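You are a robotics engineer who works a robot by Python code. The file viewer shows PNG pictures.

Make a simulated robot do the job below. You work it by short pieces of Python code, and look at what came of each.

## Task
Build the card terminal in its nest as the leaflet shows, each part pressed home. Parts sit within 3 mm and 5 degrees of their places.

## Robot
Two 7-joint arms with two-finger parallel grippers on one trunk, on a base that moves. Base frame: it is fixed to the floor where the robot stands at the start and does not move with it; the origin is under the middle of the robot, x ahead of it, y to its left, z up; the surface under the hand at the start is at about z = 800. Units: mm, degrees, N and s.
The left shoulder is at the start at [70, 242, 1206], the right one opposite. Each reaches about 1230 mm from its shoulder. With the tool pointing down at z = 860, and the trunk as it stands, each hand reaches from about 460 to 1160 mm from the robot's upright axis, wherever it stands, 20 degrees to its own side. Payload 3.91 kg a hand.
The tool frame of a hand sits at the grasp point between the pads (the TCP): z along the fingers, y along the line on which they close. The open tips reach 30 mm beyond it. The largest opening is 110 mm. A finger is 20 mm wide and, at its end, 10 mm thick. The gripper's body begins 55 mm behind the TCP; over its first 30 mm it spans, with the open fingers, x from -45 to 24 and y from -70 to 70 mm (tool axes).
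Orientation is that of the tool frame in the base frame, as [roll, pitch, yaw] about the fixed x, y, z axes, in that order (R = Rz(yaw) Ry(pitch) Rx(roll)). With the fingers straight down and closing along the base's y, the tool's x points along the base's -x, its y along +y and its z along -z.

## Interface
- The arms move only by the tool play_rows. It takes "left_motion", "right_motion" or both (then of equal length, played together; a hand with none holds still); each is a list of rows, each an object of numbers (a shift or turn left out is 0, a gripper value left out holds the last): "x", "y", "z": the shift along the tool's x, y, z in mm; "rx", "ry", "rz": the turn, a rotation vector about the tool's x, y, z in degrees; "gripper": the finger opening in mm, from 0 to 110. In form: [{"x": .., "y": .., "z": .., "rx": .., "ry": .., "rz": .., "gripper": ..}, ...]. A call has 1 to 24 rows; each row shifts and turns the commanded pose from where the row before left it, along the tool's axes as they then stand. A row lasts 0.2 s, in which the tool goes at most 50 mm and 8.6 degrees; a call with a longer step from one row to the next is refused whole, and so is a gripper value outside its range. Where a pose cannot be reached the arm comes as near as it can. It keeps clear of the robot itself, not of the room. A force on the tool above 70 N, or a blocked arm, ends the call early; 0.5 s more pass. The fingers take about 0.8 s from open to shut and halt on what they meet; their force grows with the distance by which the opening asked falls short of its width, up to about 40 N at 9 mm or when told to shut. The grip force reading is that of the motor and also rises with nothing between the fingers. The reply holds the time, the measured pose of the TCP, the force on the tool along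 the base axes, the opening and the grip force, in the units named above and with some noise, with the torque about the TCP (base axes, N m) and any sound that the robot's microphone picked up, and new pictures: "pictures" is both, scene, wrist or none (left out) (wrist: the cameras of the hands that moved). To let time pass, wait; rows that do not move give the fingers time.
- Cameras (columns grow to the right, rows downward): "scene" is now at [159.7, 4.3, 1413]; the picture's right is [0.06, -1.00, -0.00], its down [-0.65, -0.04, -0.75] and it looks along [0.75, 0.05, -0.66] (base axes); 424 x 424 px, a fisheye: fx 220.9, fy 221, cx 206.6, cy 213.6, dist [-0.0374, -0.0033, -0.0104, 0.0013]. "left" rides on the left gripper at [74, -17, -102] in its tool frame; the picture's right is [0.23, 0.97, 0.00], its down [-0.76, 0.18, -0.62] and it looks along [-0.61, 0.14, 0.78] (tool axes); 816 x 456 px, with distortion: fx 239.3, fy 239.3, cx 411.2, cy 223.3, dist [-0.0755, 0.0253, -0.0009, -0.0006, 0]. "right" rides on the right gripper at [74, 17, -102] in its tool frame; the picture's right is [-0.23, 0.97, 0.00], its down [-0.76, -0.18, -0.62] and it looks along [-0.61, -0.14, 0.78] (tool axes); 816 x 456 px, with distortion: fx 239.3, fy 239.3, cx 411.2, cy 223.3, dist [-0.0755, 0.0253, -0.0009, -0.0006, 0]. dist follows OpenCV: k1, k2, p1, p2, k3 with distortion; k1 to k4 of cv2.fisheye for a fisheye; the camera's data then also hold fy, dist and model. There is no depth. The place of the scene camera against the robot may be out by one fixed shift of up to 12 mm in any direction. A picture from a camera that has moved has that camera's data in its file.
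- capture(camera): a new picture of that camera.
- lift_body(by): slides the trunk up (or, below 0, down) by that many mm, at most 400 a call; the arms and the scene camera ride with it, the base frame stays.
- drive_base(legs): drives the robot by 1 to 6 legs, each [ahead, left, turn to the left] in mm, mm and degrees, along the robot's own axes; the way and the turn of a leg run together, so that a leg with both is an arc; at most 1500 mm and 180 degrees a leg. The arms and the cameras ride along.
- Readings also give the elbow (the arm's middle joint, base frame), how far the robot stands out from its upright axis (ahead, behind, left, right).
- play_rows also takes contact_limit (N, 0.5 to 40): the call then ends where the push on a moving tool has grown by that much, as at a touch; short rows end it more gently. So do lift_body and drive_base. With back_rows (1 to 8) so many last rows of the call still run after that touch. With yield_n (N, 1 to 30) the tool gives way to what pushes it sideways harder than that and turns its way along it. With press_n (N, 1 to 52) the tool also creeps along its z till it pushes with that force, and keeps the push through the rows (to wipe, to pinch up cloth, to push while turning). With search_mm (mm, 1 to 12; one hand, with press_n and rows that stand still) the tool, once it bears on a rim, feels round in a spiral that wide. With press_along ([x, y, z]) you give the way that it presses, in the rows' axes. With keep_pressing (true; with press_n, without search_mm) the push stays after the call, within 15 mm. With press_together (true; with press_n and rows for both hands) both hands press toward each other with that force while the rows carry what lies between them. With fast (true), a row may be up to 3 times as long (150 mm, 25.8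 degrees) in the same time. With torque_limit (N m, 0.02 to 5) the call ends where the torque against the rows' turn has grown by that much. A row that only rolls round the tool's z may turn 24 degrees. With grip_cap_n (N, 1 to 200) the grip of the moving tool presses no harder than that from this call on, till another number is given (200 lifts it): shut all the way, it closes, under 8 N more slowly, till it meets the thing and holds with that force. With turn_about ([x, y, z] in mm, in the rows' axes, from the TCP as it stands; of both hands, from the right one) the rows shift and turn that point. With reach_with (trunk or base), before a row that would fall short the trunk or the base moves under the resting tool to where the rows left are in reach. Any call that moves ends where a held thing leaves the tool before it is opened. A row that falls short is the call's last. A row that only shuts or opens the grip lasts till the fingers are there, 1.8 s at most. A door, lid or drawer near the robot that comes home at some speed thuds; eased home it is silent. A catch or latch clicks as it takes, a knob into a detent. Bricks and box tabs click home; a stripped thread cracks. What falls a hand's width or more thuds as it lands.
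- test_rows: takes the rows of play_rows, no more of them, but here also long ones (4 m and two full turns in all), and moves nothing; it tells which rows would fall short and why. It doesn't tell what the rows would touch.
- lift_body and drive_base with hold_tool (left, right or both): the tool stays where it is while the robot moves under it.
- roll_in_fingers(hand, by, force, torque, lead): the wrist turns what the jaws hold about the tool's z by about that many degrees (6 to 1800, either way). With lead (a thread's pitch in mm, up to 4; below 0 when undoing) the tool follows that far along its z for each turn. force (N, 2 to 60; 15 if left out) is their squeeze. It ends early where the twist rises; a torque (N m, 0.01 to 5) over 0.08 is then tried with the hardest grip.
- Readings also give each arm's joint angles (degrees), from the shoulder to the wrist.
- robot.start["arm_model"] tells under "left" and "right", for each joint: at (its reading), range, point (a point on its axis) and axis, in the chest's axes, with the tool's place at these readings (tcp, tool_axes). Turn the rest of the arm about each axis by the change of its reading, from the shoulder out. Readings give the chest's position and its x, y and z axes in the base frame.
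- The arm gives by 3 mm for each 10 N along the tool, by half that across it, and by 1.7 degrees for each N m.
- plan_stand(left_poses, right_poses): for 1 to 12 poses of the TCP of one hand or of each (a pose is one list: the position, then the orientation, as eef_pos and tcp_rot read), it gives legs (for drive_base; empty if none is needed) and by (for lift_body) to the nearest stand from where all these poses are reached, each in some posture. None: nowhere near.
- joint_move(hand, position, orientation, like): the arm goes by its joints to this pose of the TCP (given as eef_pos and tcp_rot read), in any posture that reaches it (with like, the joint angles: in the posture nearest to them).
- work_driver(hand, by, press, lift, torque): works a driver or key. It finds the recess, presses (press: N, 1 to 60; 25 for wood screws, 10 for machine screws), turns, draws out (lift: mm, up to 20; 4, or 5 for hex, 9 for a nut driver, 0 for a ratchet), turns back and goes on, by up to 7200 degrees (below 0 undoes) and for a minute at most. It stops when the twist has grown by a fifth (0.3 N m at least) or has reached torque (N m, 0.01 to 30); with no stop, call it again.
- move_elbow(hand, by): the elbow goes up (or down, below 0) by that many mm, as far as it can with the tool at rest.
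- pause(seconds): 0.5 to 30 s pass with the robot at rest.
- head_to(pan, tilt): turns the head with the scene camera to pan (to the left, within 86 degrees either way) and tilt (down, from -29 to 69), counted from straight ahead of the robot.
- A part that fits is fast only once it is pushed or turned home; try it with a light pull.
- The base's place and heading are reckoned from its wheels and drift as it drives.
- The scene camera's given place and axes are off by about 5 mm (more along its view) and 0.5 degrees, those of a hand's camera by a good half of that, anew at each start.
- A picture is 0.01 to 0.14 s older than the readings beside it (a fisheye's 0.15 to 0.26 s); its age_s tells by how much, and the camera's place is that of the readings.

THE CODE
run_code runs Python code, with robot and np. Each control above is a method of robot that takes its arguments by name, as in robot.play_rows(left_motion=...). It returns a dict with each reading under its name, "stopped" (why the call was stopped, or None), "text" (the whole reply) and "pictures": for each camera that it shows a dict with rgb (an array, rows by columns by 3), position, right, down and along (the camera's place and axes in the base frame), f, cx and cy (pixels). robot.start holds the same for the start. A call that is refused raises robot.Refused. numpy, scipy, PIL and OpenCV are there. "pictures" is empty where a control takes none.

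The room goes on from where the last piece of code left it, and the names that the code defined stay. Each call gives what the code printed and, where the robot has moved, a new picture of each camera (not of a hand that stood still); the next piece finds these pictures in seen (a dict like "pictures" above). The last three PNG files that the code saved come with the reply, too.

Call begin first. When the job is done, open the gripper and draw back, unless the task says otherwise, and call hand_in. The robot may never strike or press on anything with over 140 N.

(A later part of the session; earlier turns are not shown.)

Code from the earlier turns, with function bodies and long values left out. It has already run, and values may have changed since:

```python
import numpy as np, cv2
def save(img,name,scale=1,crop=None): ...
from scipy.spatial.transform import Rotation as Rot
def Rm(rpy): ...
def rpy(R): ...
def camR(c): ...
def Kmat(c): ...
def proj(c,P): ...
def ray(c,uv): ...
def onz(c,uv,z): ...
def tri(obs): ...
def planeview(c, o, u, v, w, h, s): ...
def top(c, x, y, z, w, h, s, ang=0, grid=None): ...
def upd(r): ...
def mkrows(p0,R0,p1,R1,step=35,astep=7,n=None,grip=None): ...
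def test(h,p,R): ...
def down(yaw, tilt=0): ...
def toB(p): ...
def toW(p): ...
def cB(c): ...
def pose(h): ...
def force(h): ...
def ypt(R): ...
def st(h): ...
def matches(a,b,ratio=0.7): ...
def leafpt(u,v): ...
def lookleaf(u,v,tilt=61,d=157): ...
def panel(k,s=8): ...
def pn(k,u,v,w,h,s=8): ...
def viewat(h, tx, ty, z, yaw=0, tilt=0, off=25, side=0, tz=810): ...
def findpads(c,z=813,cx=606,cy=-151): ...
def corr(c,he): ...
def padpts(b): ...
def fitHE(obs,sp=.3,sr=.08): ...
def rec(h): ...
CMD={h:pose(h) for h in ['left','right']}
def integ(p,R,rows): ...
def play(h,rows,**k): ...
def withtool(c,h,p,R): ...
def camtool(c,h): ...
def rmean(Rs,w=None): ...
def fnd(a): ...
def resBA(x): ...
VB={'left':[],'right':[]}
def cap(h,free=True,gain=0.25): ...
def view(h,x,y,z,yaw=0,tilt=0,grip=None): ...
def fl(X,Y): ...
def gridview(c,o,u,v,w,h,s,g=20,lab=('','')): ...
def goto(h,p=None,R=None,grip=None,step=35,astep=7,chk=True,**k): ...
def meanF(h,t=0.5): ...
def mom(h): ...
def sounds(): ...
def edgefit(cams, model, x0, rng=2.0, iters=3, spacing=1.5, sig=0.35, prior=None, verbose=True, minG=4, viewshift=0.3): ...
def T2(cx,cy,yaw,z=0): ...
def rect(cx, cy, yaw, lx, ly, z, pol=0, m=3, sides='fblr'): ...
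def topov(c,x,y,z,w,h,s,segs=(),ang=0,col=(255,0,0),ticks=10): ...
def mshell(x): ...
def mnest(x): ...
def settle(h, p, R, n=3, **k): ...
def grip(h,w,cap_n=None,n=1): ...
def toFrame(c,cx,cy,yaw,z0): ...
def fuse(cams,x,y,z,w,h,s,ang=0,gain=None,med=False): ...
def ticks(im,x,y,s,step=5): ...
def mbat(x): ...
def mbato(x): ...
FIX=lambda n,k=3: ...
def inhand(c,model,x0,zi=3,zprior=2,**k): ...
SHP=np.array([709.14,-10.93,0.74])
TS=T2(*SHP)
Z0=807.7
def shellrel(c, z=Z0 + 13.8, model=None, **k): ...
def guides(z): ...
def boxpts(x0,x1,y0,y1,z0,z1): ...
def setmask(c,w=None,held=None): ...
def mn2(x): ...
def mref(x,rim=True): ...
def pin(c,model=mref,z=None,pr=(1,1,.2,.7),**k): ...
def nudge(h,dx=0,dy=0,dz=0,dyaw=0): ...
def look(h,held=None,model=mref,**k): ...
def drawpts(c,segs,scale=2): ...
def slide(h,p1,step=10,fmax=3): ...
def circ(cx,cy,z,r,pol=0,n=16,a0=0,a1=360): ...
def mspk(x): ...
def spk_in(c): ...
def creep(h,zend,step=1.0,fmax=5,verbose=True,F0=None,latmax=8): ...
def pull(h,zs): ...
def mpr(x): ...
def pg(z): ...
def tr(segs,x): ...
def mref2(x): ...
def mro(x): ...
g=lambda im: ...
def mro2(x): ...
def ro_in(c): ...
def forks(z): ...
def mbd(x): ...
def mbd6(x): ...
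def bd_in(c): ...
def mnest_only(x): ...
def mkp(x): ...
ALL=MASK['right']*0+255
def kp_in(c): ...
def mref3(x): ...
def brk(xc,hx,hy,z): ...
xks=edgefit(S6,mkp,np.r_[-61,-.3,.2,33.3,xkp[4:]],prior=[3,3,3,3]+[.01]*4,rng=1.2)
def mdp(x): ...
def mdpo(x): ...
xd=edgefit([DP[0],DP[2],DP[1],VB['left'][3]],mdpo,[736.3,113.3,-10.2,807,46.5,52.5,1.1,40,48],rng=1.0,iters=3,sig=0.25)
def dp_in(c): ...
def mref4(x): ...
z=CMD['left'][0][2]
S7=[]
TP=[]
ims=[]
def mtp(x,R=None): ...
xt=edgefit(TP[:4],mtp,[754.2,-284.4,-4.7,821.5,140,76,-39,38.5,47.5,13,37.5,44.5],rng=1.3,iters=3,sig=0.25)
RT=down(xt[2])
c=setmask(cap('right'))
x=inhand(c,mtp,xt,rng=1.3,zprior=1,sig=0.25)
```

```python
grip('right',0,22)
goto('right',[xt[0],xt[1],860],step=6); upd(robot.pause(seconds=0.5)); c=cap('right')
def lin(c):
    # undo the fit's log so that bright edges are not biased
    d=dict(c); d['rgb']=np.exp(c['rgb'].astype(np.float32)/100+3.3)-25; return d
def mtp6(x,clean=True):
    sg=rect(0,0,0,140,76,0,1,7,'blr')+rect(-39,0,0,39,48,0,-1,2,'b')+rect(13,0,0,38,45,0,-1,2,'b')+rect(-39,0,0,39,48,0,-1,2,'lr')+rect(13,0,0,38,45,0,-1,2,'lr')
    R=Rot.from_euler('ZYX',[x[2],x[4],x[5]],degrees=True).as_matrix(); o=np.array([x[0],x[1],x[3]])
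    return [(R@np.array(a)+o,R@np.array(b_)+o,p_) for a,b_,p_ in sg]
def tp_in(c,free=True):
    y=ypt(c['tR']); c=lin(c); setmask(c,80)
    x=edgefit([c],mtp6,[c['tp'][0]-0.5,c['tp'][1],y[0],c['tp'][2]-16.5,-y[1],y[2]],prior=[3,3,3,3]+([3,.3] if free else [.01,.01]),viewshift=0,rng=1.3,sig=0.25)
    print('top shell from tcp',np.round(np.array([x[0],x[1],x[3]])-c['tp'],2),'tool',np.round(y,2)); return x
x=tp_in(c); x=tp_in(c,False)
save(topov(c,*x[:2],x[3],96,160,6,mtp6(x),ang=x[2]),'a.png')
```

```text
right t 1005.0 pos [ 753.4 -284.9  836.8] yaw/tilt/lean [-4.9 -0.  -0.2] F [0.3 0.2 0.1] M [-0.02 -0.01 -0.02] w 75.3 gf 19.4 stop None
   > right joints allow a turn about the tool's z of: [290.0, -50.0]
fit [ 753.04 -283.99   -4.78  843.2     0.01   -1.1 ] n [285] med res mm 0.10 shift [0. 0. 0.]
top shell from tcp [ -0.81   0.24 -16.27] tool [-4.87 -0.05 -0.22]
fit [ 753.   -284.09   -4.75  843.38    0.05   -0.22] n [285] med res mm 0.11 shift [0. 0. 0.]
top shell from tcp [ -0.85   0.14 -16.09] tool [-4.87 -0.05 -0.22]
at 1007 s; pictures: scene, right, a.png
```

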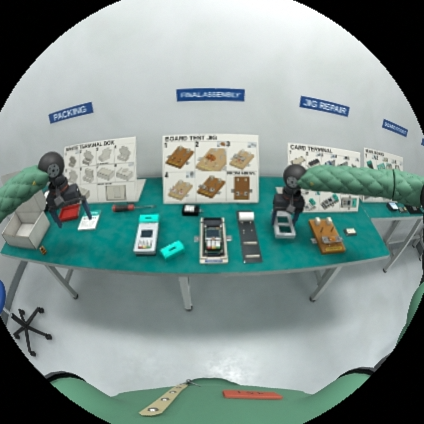

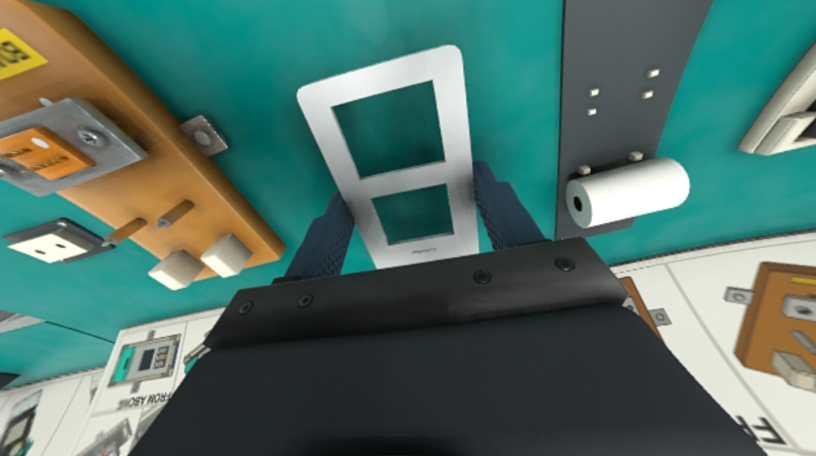

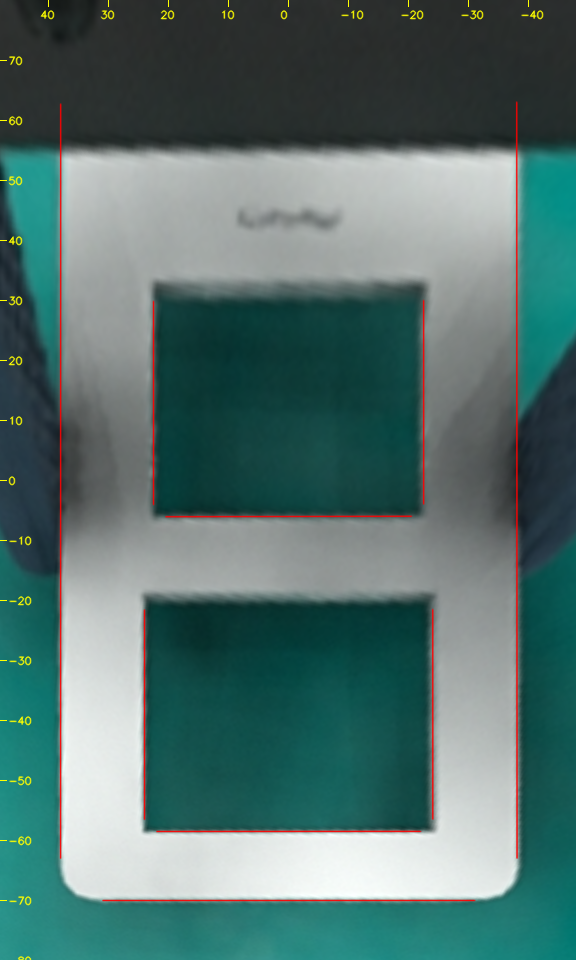

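```python
goto('right',[750,-284,910],step=15); p=TS(-21.3,-0.1,0); RB=down(SHP[2]-0.1)
goto('right',[p[0],p[1],910],RB,step=25)
c=settle('right',[p[0],p[1],874],RB)
HT=(-71,72,-39,39,15,38)
def look_t(c=None):
    c=c or cap('right',gain=0); d=pin(setmask(c,held=HT),mnest_only); x=tp_in(d,False)
    k=dict(d); k['mask']=ALL
    xk_=edgefit([k],lambda x:mkp(x)[:28],xks,prior=[2,2,.5,.01,.01,.01,.01,.01],viewshift=0,rng=1.2,verbose=False); print('keypad at',np.round(xk_[:3],2),'window at',np.round(T2(*x[:3])(-39,0,0)[:2],2))
    return d,x
d,x=look_t(c)
save(topov(d,-50,0,x[3],100,130,7,mtp6(x)),'a.png')
```

```text
ref seen off by [ 0.38 -0.63  0.01 -0.16] | tcp in shell [-22.16   0.16  67.1 ] [ 0.02 -0.17 -0.38]
fit [-23.17   0.32   0.18  51.42   0.17  -0.38] n [285] med res mm 0.19 shift [0. 0. 0.]
top shell from tcp [ -1.01   0.16 -15.68] tool [ 0.02 -0.17 -0.38]
keypad at [-60.77   0.08   0.13] window at [-62.17   0.2 ]
at 1015 s; pictures: scene, right, a.png
```

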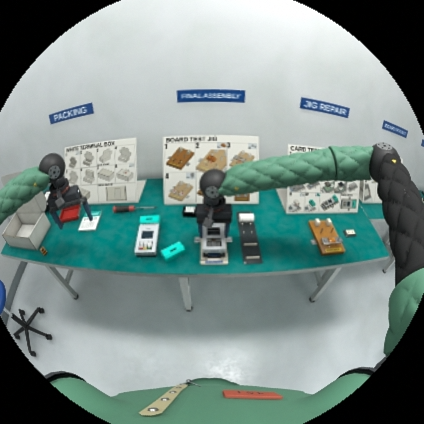

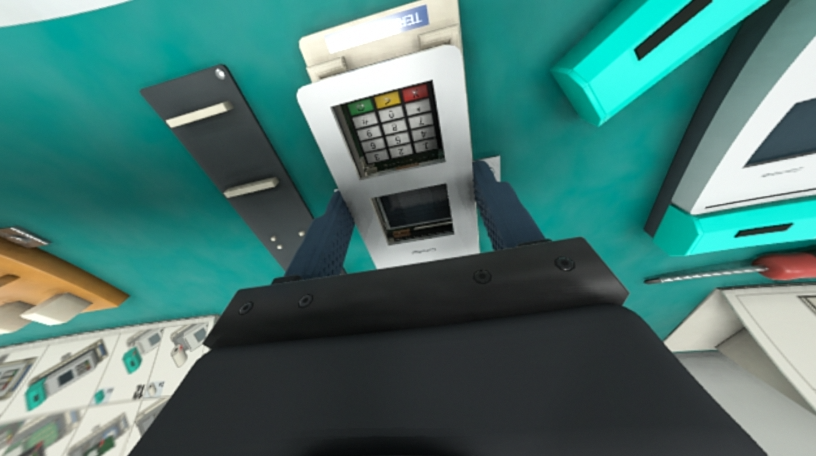

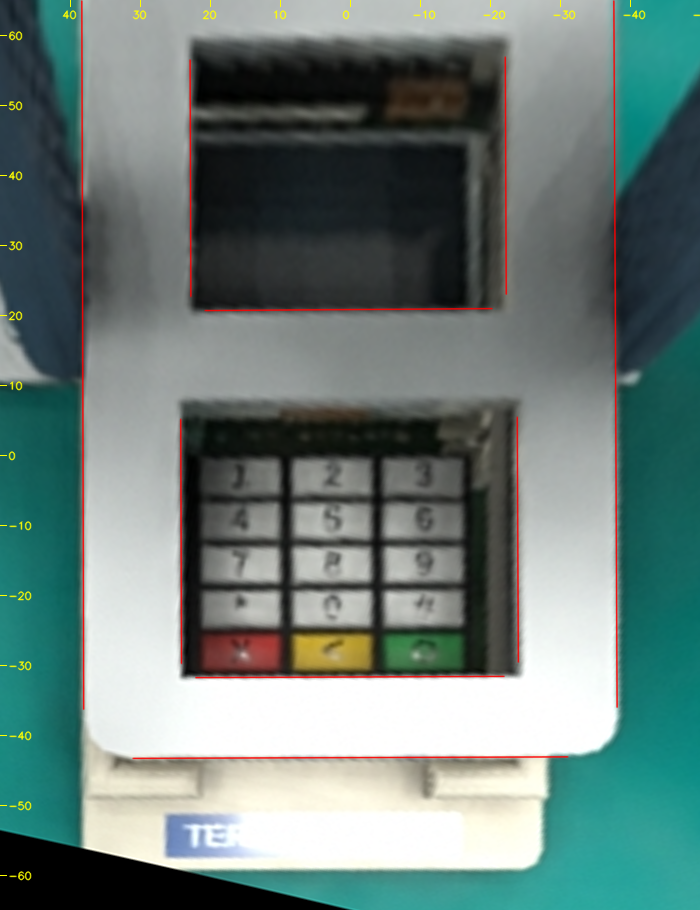

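```python
nudge('right',1.0,-0.2,-6,-0.05); d,x=look_t()
nudge('right',0.7*(-21.2-d['tp'][0]),0.7*(-0.15-d['tp'][1]),-5.5); d,x=look_t()
save(topov(d,-60,0,x[3],100,100,8,mtp6(x)),'a.png')
```

```text
ref seen off by [ 0.14 -0.01  0.02 -0.3 ] | tcp in shell [-21.21  -0.23  60.8 ] [0.14 0.1  0.17]
fit [-22.3    0.3    0.33  45.75  -0.1    0.17] n [283] med res mm 0.23 shift [0. 0. 0.]
top shell from tcp [ -1.09   0.53 -15.05] tool [0.14 0.1  0.17]
keypad at [-60.7    0.12   0.16] window at [-61.3    0.07]
ref seen off by [ 0.67  0.34 -0.01 -0.45] | tcp in shell [-21.35  -0.34  55.21] [0.13 0.15 0.16]
fit [-22.32  -0.29   0.24  39.5   -0.15   0.16] n [261] med res mm 0.10 shift [0. 0. 0.]
top shell from tcp [ -0.97   0.05 -15.71] tool [0.13 0.15 0.16]
keypad at [-60.79   0.13   0.17] window at [-61.32  -0.45]
at 1017 s; pictures: scene, right, a.png
```

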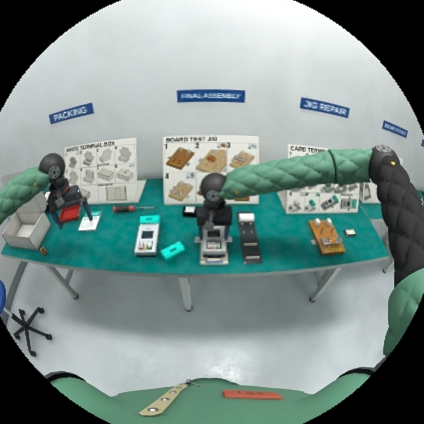

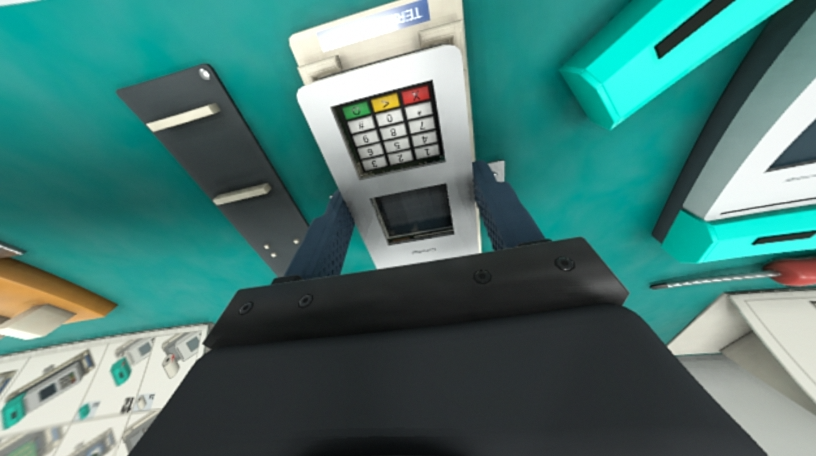

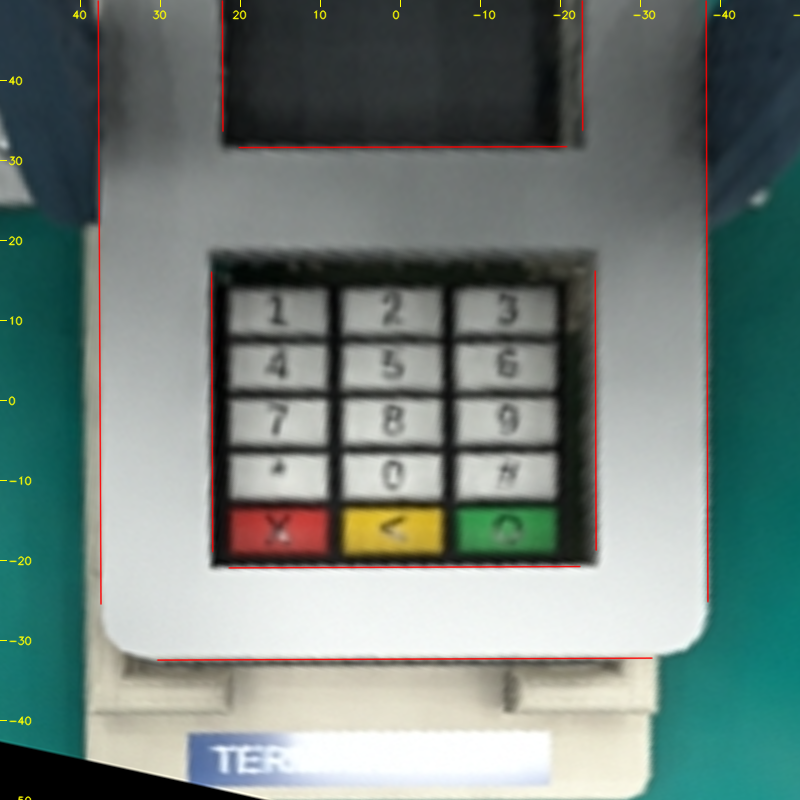

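```python
nudge('right',0.25,0.3,0,-0.1); d,x=look_t()
z=CMD['right'][0][2]
o=creep('right',z-14,0.8,9); d,x=look_t()
```

```text
ref seen off by [ 0.71  0.47 -0.02 -0.39] | tcp in shell [-21.29  -0.35  55.16] [0.13 0.14 0.16]
fit [-22.26  -0.31   0.26  39.43  -0.14   0.16] n [265] med res mm 0.10 shift [0. 0. 0.]
top shell from tcp [ -0.97   0.04 -15.72] tool [0.13 0.14 0.16]
keypad at [-60.8    0.15   0.19] window at [-61.26  -0.48]
z 857.8 read 857.4 F [-2.3 -0.   1.1] M [-0.01  0.17 -0.08] w 75.3 
z 854.6 read 854.1 F [-2.5 -0.6  1.5] M [-0.1   0.01 -0.06] w 75.3 ['heard: snap']
z 853.8 read 854.1 F [-4.2 -0.7  4. ] M [-0.1   0.08 -0.02] w 75.3 
z 853.0 read 854.1 F [-4.3 -0.5  7. ] M [-0.11  0.09 -0.04] w 75.3 
z 852.2 read 854.1 F [-3.6 -1.2  6.6] M [-0.11  0.06 -0.08] w 75.3 
z 851.4 read 854.1 F [-5.4 -2.2  9.6] M [-0.12  0.1  -0.02] w 75.3 
ref seen off by [ 1.35 -0.13  0.05 -0.01] | tcp in shell [-22.04   0.65  45.16] [-0.03  0.12 -0.07]
fit [-22.94   0.66   0.11  29.33  -0.12  -0.07] n [267] med res mm 0.10 shift [0. 0. 0.]
top shell from tcp [ -0.9    0.01 -15.83] tool [-0.03  0.12 -0.07]
keypad at [-61.86   1.03   0.14] window at [-61.94   0.58]
at 1032 s; pictures: scene, right
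```

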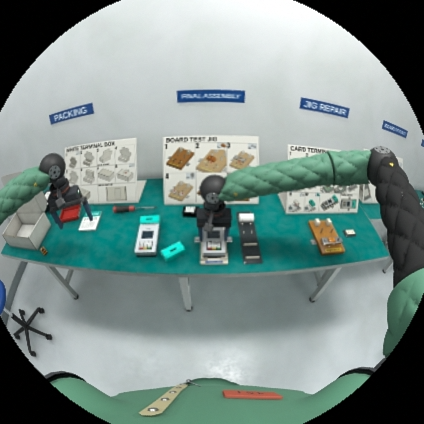

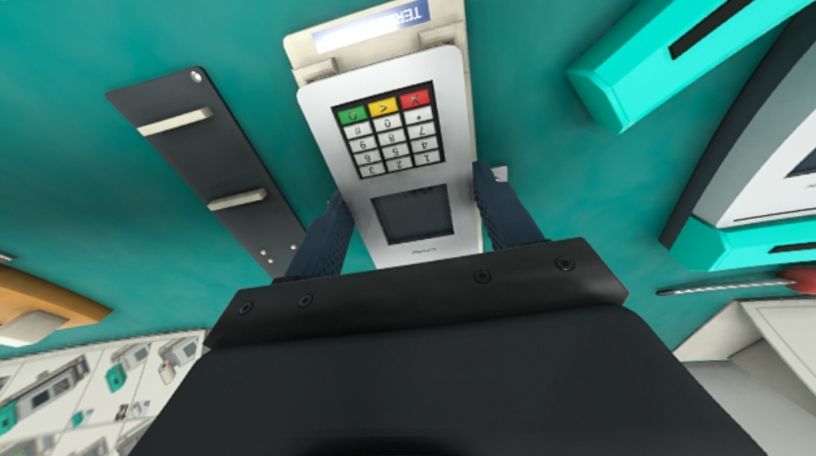

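```python
z=CMD['right'][0][2]
o=creep('right',z-8,1,22,F0=np.zeros(3))
goto('right',[*CMD['right'][0][:2],854.2],chk=False); print(meanF('right')); grip('right',88)
goto('right',[*CMD['right'][0][:2],895],step=10); grip('right',104)
S8=[]
for a in [(700,-15,892,0),(770,-15,892,0),(730,-30,892,-90),(730,-5,892,-179)]:
    S8.append(pin(setmask(view('right',*a)),mnest_only))
xts=edgefit([lin(d) for d in S8],mtp6,[-22.3,0,0,31,0,0],rng=1.8,sig=0.25,prior=[3,3,3,3,3,.3])
save(np.hstack([g(ticks(top(d,55,0,12,90,90,6),55,0,6)) for d in S8[1:]]),'a.png')
goto('right',[760,-80,900],down(-120))
RL=[]
for a in [(800,-150,895,-179),(812,-160,895,-90),(830,-148,895,0),(812,-130,895,-90,25)]:
    RL.append(setmask(view('right',*a)))
save(np.vstack([np.hstack([topov(c,812,-147,820,84,60,8,ticks=5) for c in RL[:2]]),np.hstack([topov(c,812,-147,820,84,60,8,ticks=5) for c in RL[2:]])]),'b.png')
```

```text
z 850.4 read 854.1 F [-5.9 -1.5 11. ] M [-0.17  0.13 -0.06] w 75.3 
z 849.4 read 854.0 F [-4.9 -2.1 14.7] M [-0.11  0.13 -0.05] w 75.3 
z 848.4 read 854.0 F [-6.4 -2.4 16.5] M [-0.14  0.16 -0.07] w 75.3 
z 847.4 read 854.0 F [-6.4 -2.8 18.5] M [-0.12  0.11 -0.07] w 75.3 
z 846.4 read 854.0 F [-6.7 -3.6 21.7] M [-0.17  0.14 -0.06] w 75.3 
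z 845.4 read 854.4 F [-5.9 -3.1 22. ] M [-0.15  0.15  0.03] w 75.3 
z 844.4 read 852.9 F [-3.6 -3.2 23. ] M [-0.15  0.07 -0.02] w 75.3 
[-0.3547451   1.15071974 -3.        ]
right t 1040.1 pos [688.7 -12.1 854.3] yaw/tilt/lean [ 0.8  0.1 -0. ] F [ 0.7  0.4 -0.8] M [ 0.03  0.02 -0.05] w 88.1 gf 0.1 stop None
   > right joints allow a turn about the tool's z of: [270.0, -70.0]
right t 1042.7 pos [688.5 -10.1 894.9] yaw/tilt/lean [ 0.8  0.1 -0.1] F [ 0.8 -1.  -0.5] M [-0.    0.02  0.01] w 104.5 gf 0.2 stop None
   > right joints allow a turn about the tool's z of: [270.0, -70.0]
ref seen off by [ 0.86 -0.18  0.19 -1.04] | tcp in shell [-10.12  -3.41  85.51] [-0.8   0.05 -0.1 ]
ref seen off by [-1.19 -0.11  0.04  3.02] | tcp in shell [61.64 -4.63 81.23] [-0.71  0.04 -0.05]
ref seen off by [ 0.47  0.19  0.11 -0.6 ] | tcp in shell [ 18.9  -19.81  84.97] [-90.63  -0.04   0.17]
ref seen off by [ 0.06  0.76 -0.11  2.33] | tcp in shell [20.24  5.02 82.49] [-179.65   -0.11    0.07]
fit [-21.32  -0.     0.13  31.04  -0.69  -0.65] n [313, 165, 277, 193] med res mm 0.14 shift [0.99 1.33 3.37]
at 1068 s; pictures: scene, right, a.png, b.png
```

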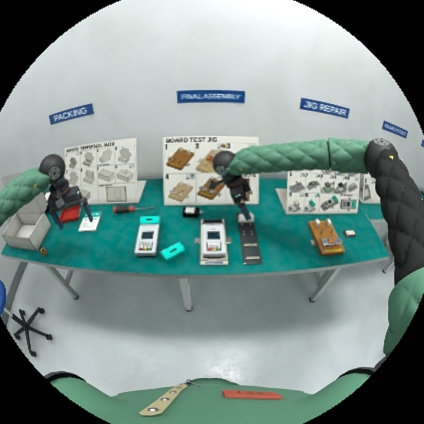

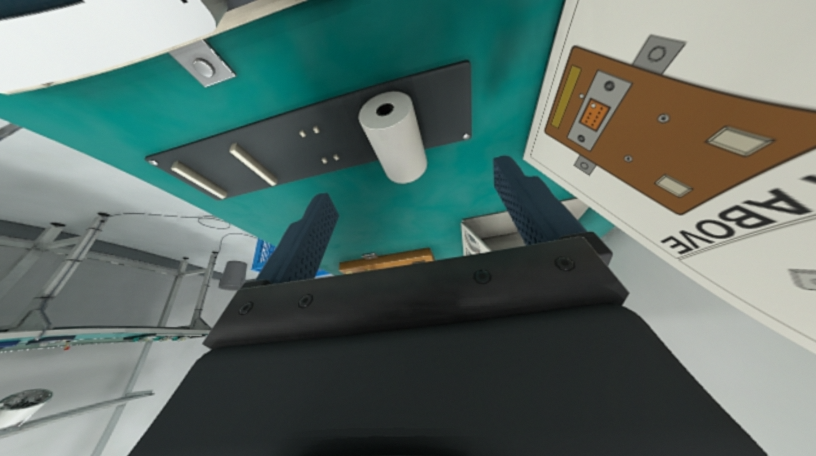

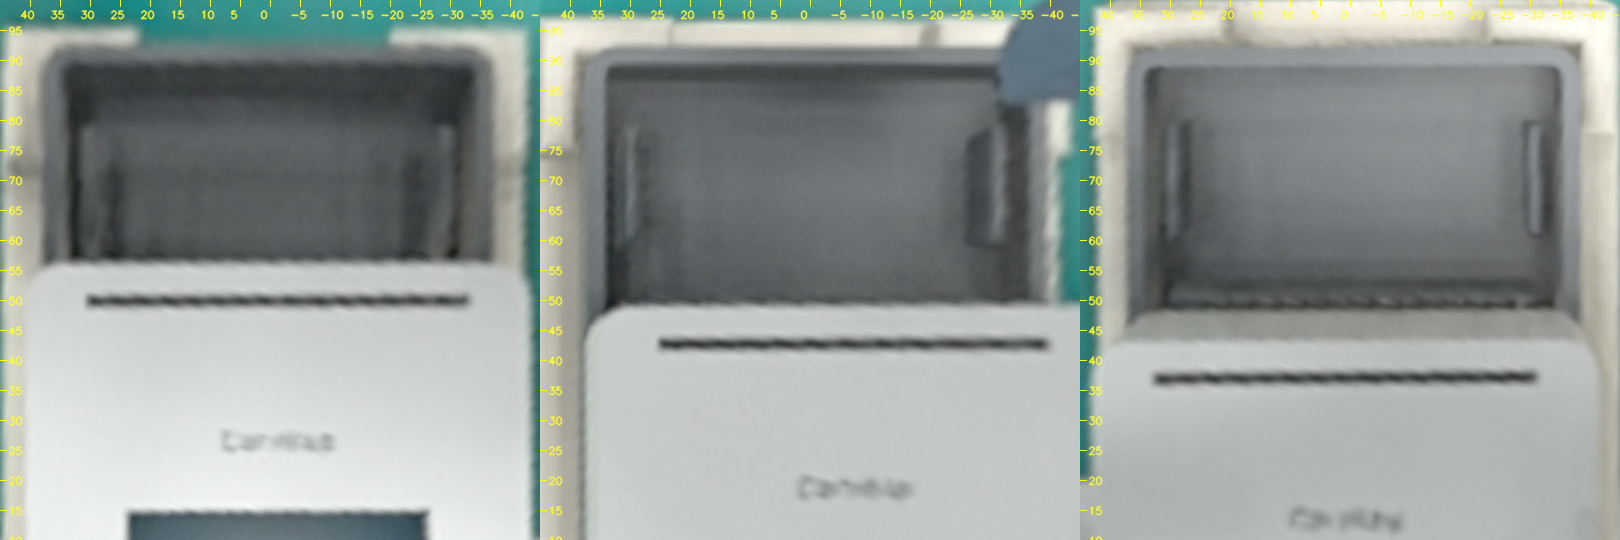

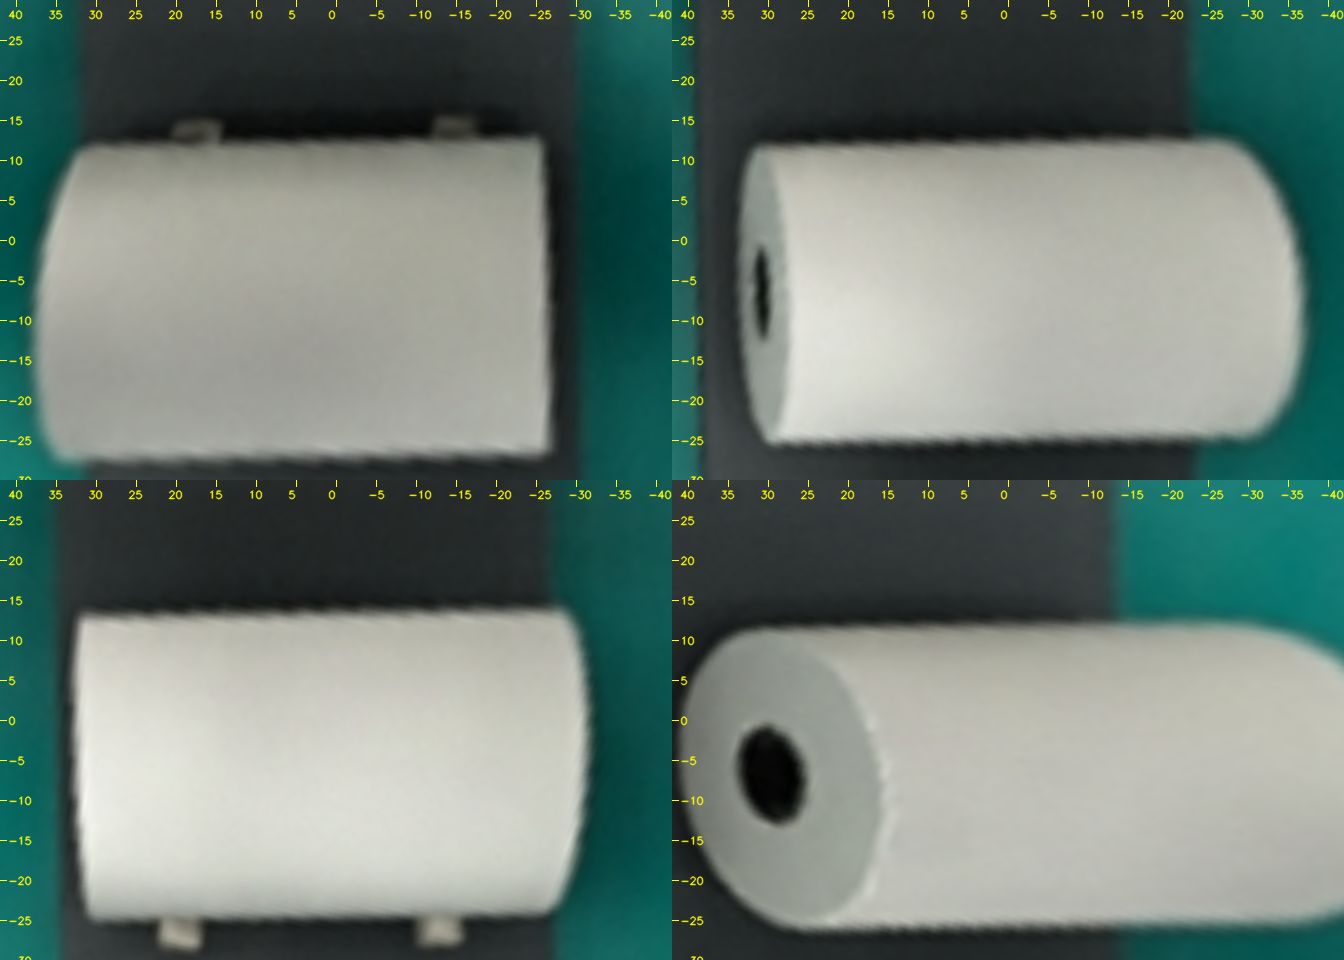

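```python
def cyl_model(c):
    def m(x):
        cx,cy,yaw,z,r,L_=x; T=T2(cx,cy,yaw); Rz=Rot.from_euler('z',yaw,degrees=True).as_matrix()
        q=Rz.T@(c['position']-[cx,cy,z]); D=np.hypot(q[0],q[2]); a0=np.arctan2(q[2],q[0]); da=np.arccos(r/D)
        P_=lambda a,y:T(r*np.cos(a),y,z+r*np.sin(a))
        sg=[(P_(a0-da,-L_/2+3),P_(a0-da,L_/2-3),1),(P_(a0+da,L_/2-3),P_(a0+da,-L_/2+3),1)]
        for s_ in (1,-1):
            if s_*q[1]<L_/2-2:
                aa=np.linspace(a0-da*0.7,a0+da*0.7,9)
                if s_<0: aa=aa[::-1]
                sg+=[(P_(aa[i],s_*L_/2),P_(aa[i+1],s_*L_/2),1) for i in range(8)]
        return sg
    return m
XR=[]
for c in RL[:3]:
    XR.append(edgefit([lin(c)],cyl_model(c),[806,-144.7,0.8,821.3,18,57],prior=[3,3,3,.01,2,2 if c is not RL[1] else .01],viewshift=0,rng=1.5,sig=0.25))
xrl=np.mean(XR,0); print(xrl)
RLr=down(xrl[2])
goto('right',[806,-145,900],down(-45)); goto('right',[xrl[0],xrl[1],895],RLr,grip=76)
c=settle('right',[xrl[0],xrl[1],875],RLr)
o=creep('right',848.5,5,2.5)
c=setmask(cap('right')); x=edgefit([lin(c)],cyl_model(c),xrl,prior=[3,3,3,.01,.01,.01],viewshift=0,rng=1.5,sig=0.25); print(c['tp'])
save(topov(c,*x[:2],x[3],90,70,8,cyl_model(c)(x),ang=x[2]),'a.png')
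```

```text
fit [ 805.83 -144.23    0.84  821.3    18.13   57.26] n [116] med res mm 0.07 shift [0. 0. 0.]
fit [ 806.08 -144.57    0.76  821.3    18.14   57.  ] n [90] med res mm 0.06 shift [0. 0. 0.]
fit [ 805.52 -144.49    0.76  821.3    17.99   57.12] n [116] med res mm 0.00 shift [0. 0. 0.]
[ 805.80984193 -144.4294596     0.78590931  821.30000133   18.08744866   57.12670355]
z 854.9 read 854.3 F [-0.7 -0.9 -1.6] M [0.01 0.03 0.  ] w 76.1 
fit [ 805.92 -144.44    0.72  821.3    18.09   57.13] n [104] med res mm 0.03 shift [0. 0. 0.]
[ 806.0351586  -144.6825752   848.93593678]
at 1083 s; pictures: scene, right, a.png
```

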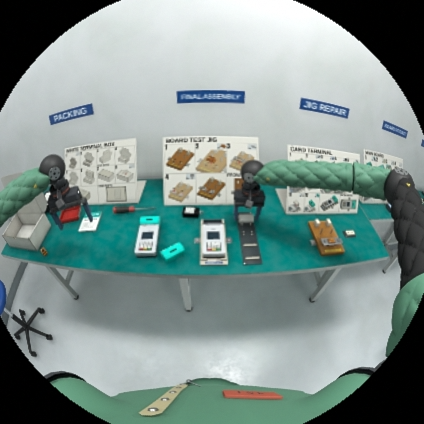

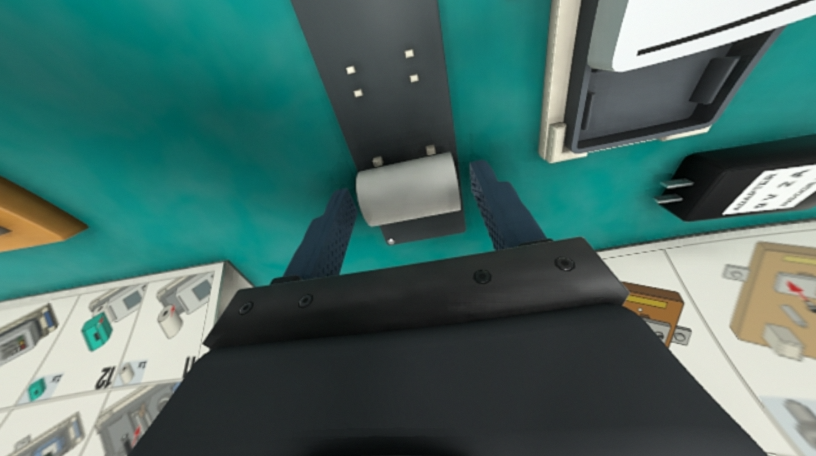

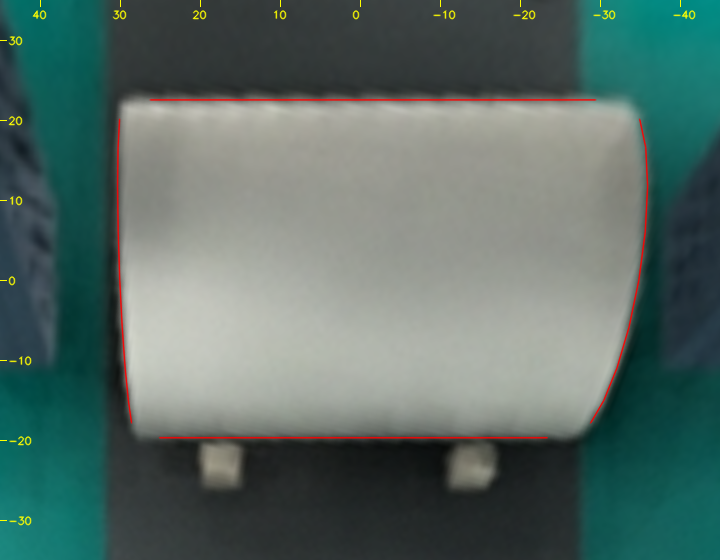

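```python
grip('right',0,14)
goto('right',[xrl[0],xrl[1],875],step=6); upd(robot.pause(seconds=0.5)); c=cap('right')
def rl_in(c):
    y=ypt(c['tR']); c=lin(c); c['mask']=ALL
    x=edgefit([c],lambda x:cyl_model(c)(x)[:2],[c['tp'][0],c['tp'][1],y[0],c['tp'][2]-27.6,18.09,57.1],prior=[3,.01,3,.01,.01,.01],viewshift=0,rng=1.5,sig=0.25,verbose=False)
    print('roll',np.round(x[:4],2),'from tcp',np.round(np.r_[x[:2],x[3]]-c['tp'],2)); return x
x=rl_in(c)
def mtop(x):
    # x: the terminal's frame (x,y,yaw) and the height of the top shell's face; extra: slit place, rim
    T=T2(*x[:3]); z=x[3]; P_=lambda a:T(a,0,0)[:2]
    sl=x[4] if len(x)>4 else SL[0]; sw=x[5] if len(x)>4 else SL[1]
    return rect(*P_(-22),x[2],140,76,z,1,7,'lr')+rect(*P_(-61),x[2],39,48,z,-1,2,'lr')+rect(*P_(-9),x[2],38,45,z,-1,2)+rect(*P_(sl),x[2],sw,57,z,-1,0.3,'fb')
def mtop_all(x): return mtop(x)+rect(x[0],x[1],x[2],178,70,Z0+13.8,-1,10,'f')+rect(*T2(*x[:3])(-22,0,0)[:2],x[2],140,76,x[3],1,7,'b')
U8=VB['right'][-8:-4]
xT=edgefit([lin(u) for u in U8],mtop_all,[*SHP,Z0+31,42,1.8],rng=1.5,sig=0.25,prior=[3,3,3,3,3,1]); SL=xT[4:6]
print(xT[:3]-SHP,xT[3]-Z0)
def pin2(c,model=mtop):
    x=edgefit([lin(c)],model,xT[:4],prior=[1,1,.2,.5],viewshift=0,rng=1.5,sig=0.25,verbose=False)
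    d=toFrame(c,x[0],x[1],x[2],x[3]-xT[3]+Z0)
    print('top seen off by',np.round(x-xT[:4],2),'| tcp in terminal',np.round(d['tp'],2),np.round(ypt(d['tR']),2)); return d
UF=[pin2(u) for u in U8]
save(np.hstack([g(ticks(top(d,60,0,12,84,76,6.5),60,0,6.5)) for d in UF[1:]]),'a.png')
```

```text
right t 1085.7 pos [ 806.2 -145.2  849.1] yaw/tilt/lean [ 0.9  0.2 -0.2] F [ 0.1 -0.5  0. ] M [ 0.04 -0.04 -0.01] w 56.2 gf 11.0 stop None
   > right joints allow a turn about the tool's z of: [290.0, -50.0]
roll [ 805.65 -144.13    1.05  847.54] from tcp [  0.    0.  -27.6]
fit [709.7  -10.88   0.87 839.53  42.19   1.74] n [417, 302, 384, 325] med res mm 0.11 shift [0.18 0.59 0.26]
[0.56377959 0.04560572 0.1331605 ] 31.83445847099074
top seen off by [-0.16 -0.56  0.02 -0.05] | tcp in terminal [-9.66 -3.08 84.52] [-0.77  0.05 -0.1 ]
top seen off by [-0.05  0.08 -0.03 -0.08] | tcp in terminal [59.93 -4.91 84.32] [-0.77  0.04 -0.05]
top seen off by [-0.16  0.09  0.06  0.3 ] | tcp in terminal [ 18.93 -19.79  84.08] [-90.72  -0.04   0.17]
top seen off by [ 0.39  0.06 -0.01  0.45] | tcp in terminal [19.38  5.6  84.37] [-179.89   -0.11    0.07]
at 1088 s; pictures: scene, right, a.png
```

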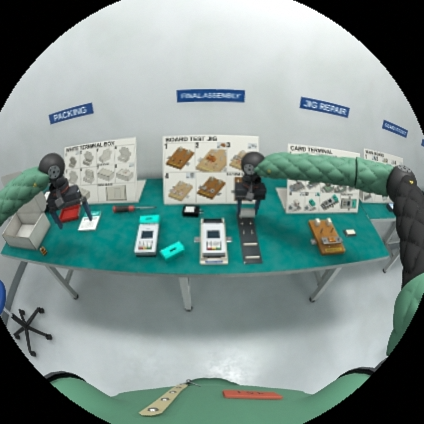

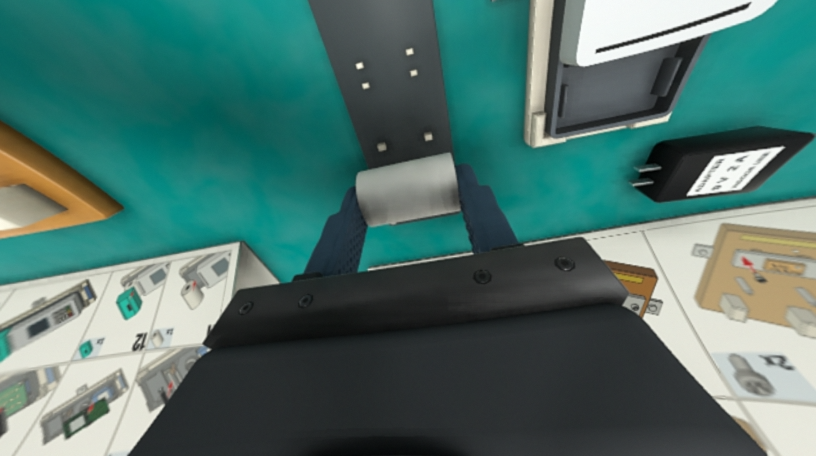

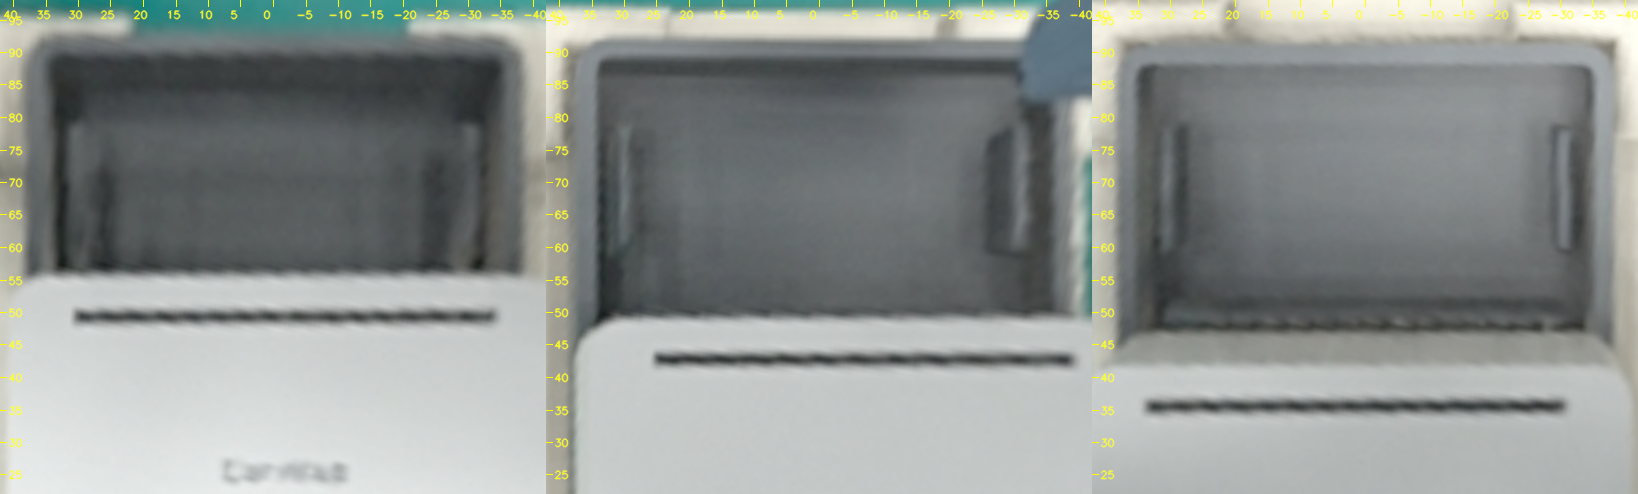

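```python
TT=T2(*xT[:3]); p=TT(69.5,0,0); RB=down(xT[2])
goto('right',[806,-144,905],step=15); goto('right',[p[0],p[1],905],RB,step=25)
c=settle('right',[p[0],p[1],876],RB)
HRL=(-19,19,-29,29,9,46)
def look2(h,held=None,c=None): return pin2(setmask(c or cap(h,gain=0),held=held))
d=look2('right',HRL,c); x=rl_in(d)
nudge('right',69.5-x[0],-d['tp'][1],-4,-x[2]*0.7); d=look2('right',HRL); x=rl_in(d)
nudge('right',0.7*(69.5-x[0]),-0.7*d['tp'][1],-3); d=look2('right',HRL); x=rl_in(d)
if abs(x[0]-69.5)<0.7 and abs(d['tp'][1])<0.6:
    z=CMD['right'][0][2]
    o=creep('right',z-18,1,7); d=look2('right',HRL); x=rl_in(d)
```

```text
top seen off by [ 0.03  0.53 -0.   -0.27] | tcp in terminal [69.76 -0.41 69.15] [-0.03  0.12  0.2 ]
roll [69.75 -0.41 -0.1  41.55] from tcp [ -0.01  -0.   -27.6 ]
top seen off by [-0.11  0.12 -0.04 -0.11] | tcp in terminal [69.87  0.58 64.42] [-0.07 -0.02 -0.12]
roll [69.77  0.58  0.06 36.82] from tcp [ -0.09  -0.   -27.6 ]
top seen off by [-0.12 -0.08 -0.02 -0.01] | tcp in terminal [69.8   0.37 62.24] [-0.05  0.01 -0.07]
roll [69.7   0.37 -0.04 34.64] from tcp [ -0.1  -0.  -27.6]
z 868.1 read 867.8 F [ 1.4  0.8 -1.2] M [ 0.    0.   -0.01] w 56.2 
z 855.1 read 855.5 F [0.8 1.2 2. ] M [ 0.04 -0.01 -0.03] w 56.2 
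z 854.1 read 855.4 F [0.3 0.3 3.2] M [0.02 0.   0.02] w 56.2 
z 853.1 read 855.4 F [0.2 0.1 6.4] M [-0.    0.07 -0.03] w 56.2 
z 852.1 read 855.3 F [-0.1 -0.9  9. ] M [ 0.    0.03 -0.01] w 56.2 
top seen off by [ 0.06 -0.05 -0.07 -2.37] | tcp in terminal [69.89  0.39 48.58] [-0.    0.   -0.05]
roll [69.89  0.39  0.04 20.98] from tcp [ -0.   -0.  -27.6]
at 1113 s; pictures: scene, right
```

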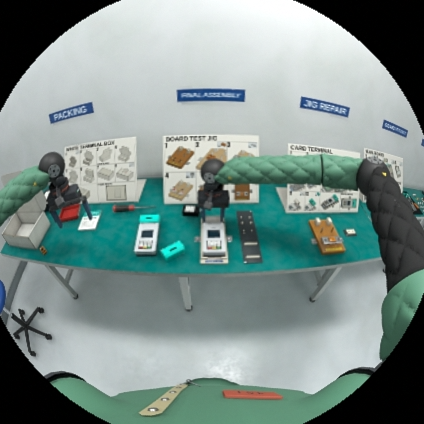

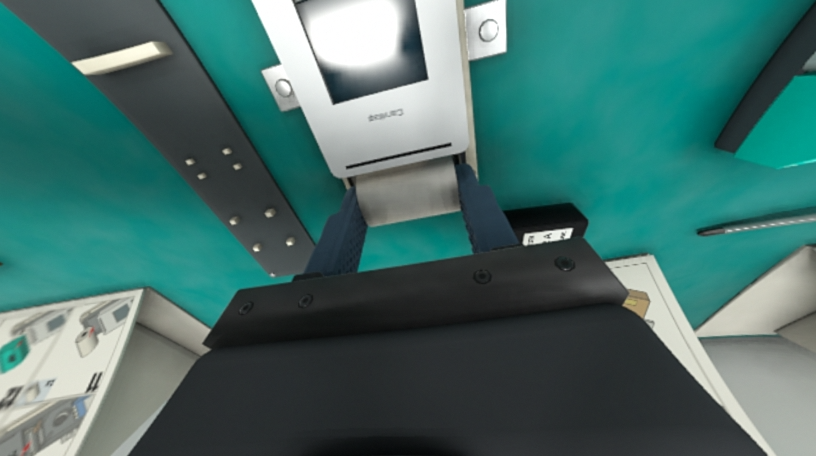

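```python
z=CMD['right'][0][2]
o=creep('right',z-2,1,12,F0=np.zeros(3))
goto('right',[*CMD['right'][0][:2],855.6],chk=False); print(meanF('right')); grip('right',68)
goto('right',[*CMD['right'][0][:2],900],step=10); grip('right',104)
d=look2('right',None,view('right',780,-20,900,-90))
save(g(ticks(top(d,55,0,21,90,90,7),55,0,7)),'a.png')
goto('right',[700,-200,980],down(-60)); goto('right',[620,-420,1020],down(-20))
CV=[]
goto('left',[640,200,950],down(35),grip=104)
for a in [(660,145,900,35),(630,138,900,125),(622,112,900,214),(635,125,900,125,0),(635,122,895,35,30)]:
    CV.append(setmask(view('left',*a)))
save(np.vstack([np.hstack([topov(c,635,125,830,100,70,6,ang=35,ticks=5) for c in CV[:2]]),np.hstack([topov(c,635,125,830,100,70,6,ang=35,ticks=5) for c in CV[2:4]])]),'b.png')
c=CV[4]; uv=proj(c,[635,125,815]).astype(int); save(c['rgb'][max(0,uv[1]-70):uv[1]+70,uv[0]-100:uv[0]+100][::-1,::-1].copy(),'c.png',5)
```

```text
z 851.1 read 855.2 F [-1.3  0.1 10.5] M [-0.05  0.07 -0.03] w 56.2 
z 850.1 read 855.5 F [ 1.3  0.  12.5] M [-0.05  0.03  0.  ] w 56.2 
[-0.09099613  0.04146932 -1.5       ]
right t 1116.8 pos [779.4  -9.1 855.8] yaw/tilt/lean [ 0.9 -0.  -0. ] F [-0.2 -0.6 -0.7] M [-0.    0.02 -0.02] w 68.2 gf 0.0 stop None
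   > right joints allow a turn about the tool's z of: [280.0, -60.0]
right t 1119.6 pos [780.4  -8.9 899.9] yaw/tilt/lean [ 0.9 -0.1 -0. ] F [-0.  -0.1 -0.6] M [0.02 0.   0.01] w 104.3 gf 0.1 stop None
   > right joints allow a turn about the tool's z of: [280.0, -60.0]
top seen off by [-0.09  0.52 -0.03  0.12] | tcp in terminal [ 70.31 -10.63  92.11] [-90.94   0.22  -0.13]
at 1148 s; pictures: scene, right, left, a.png, b.png, c.png
```

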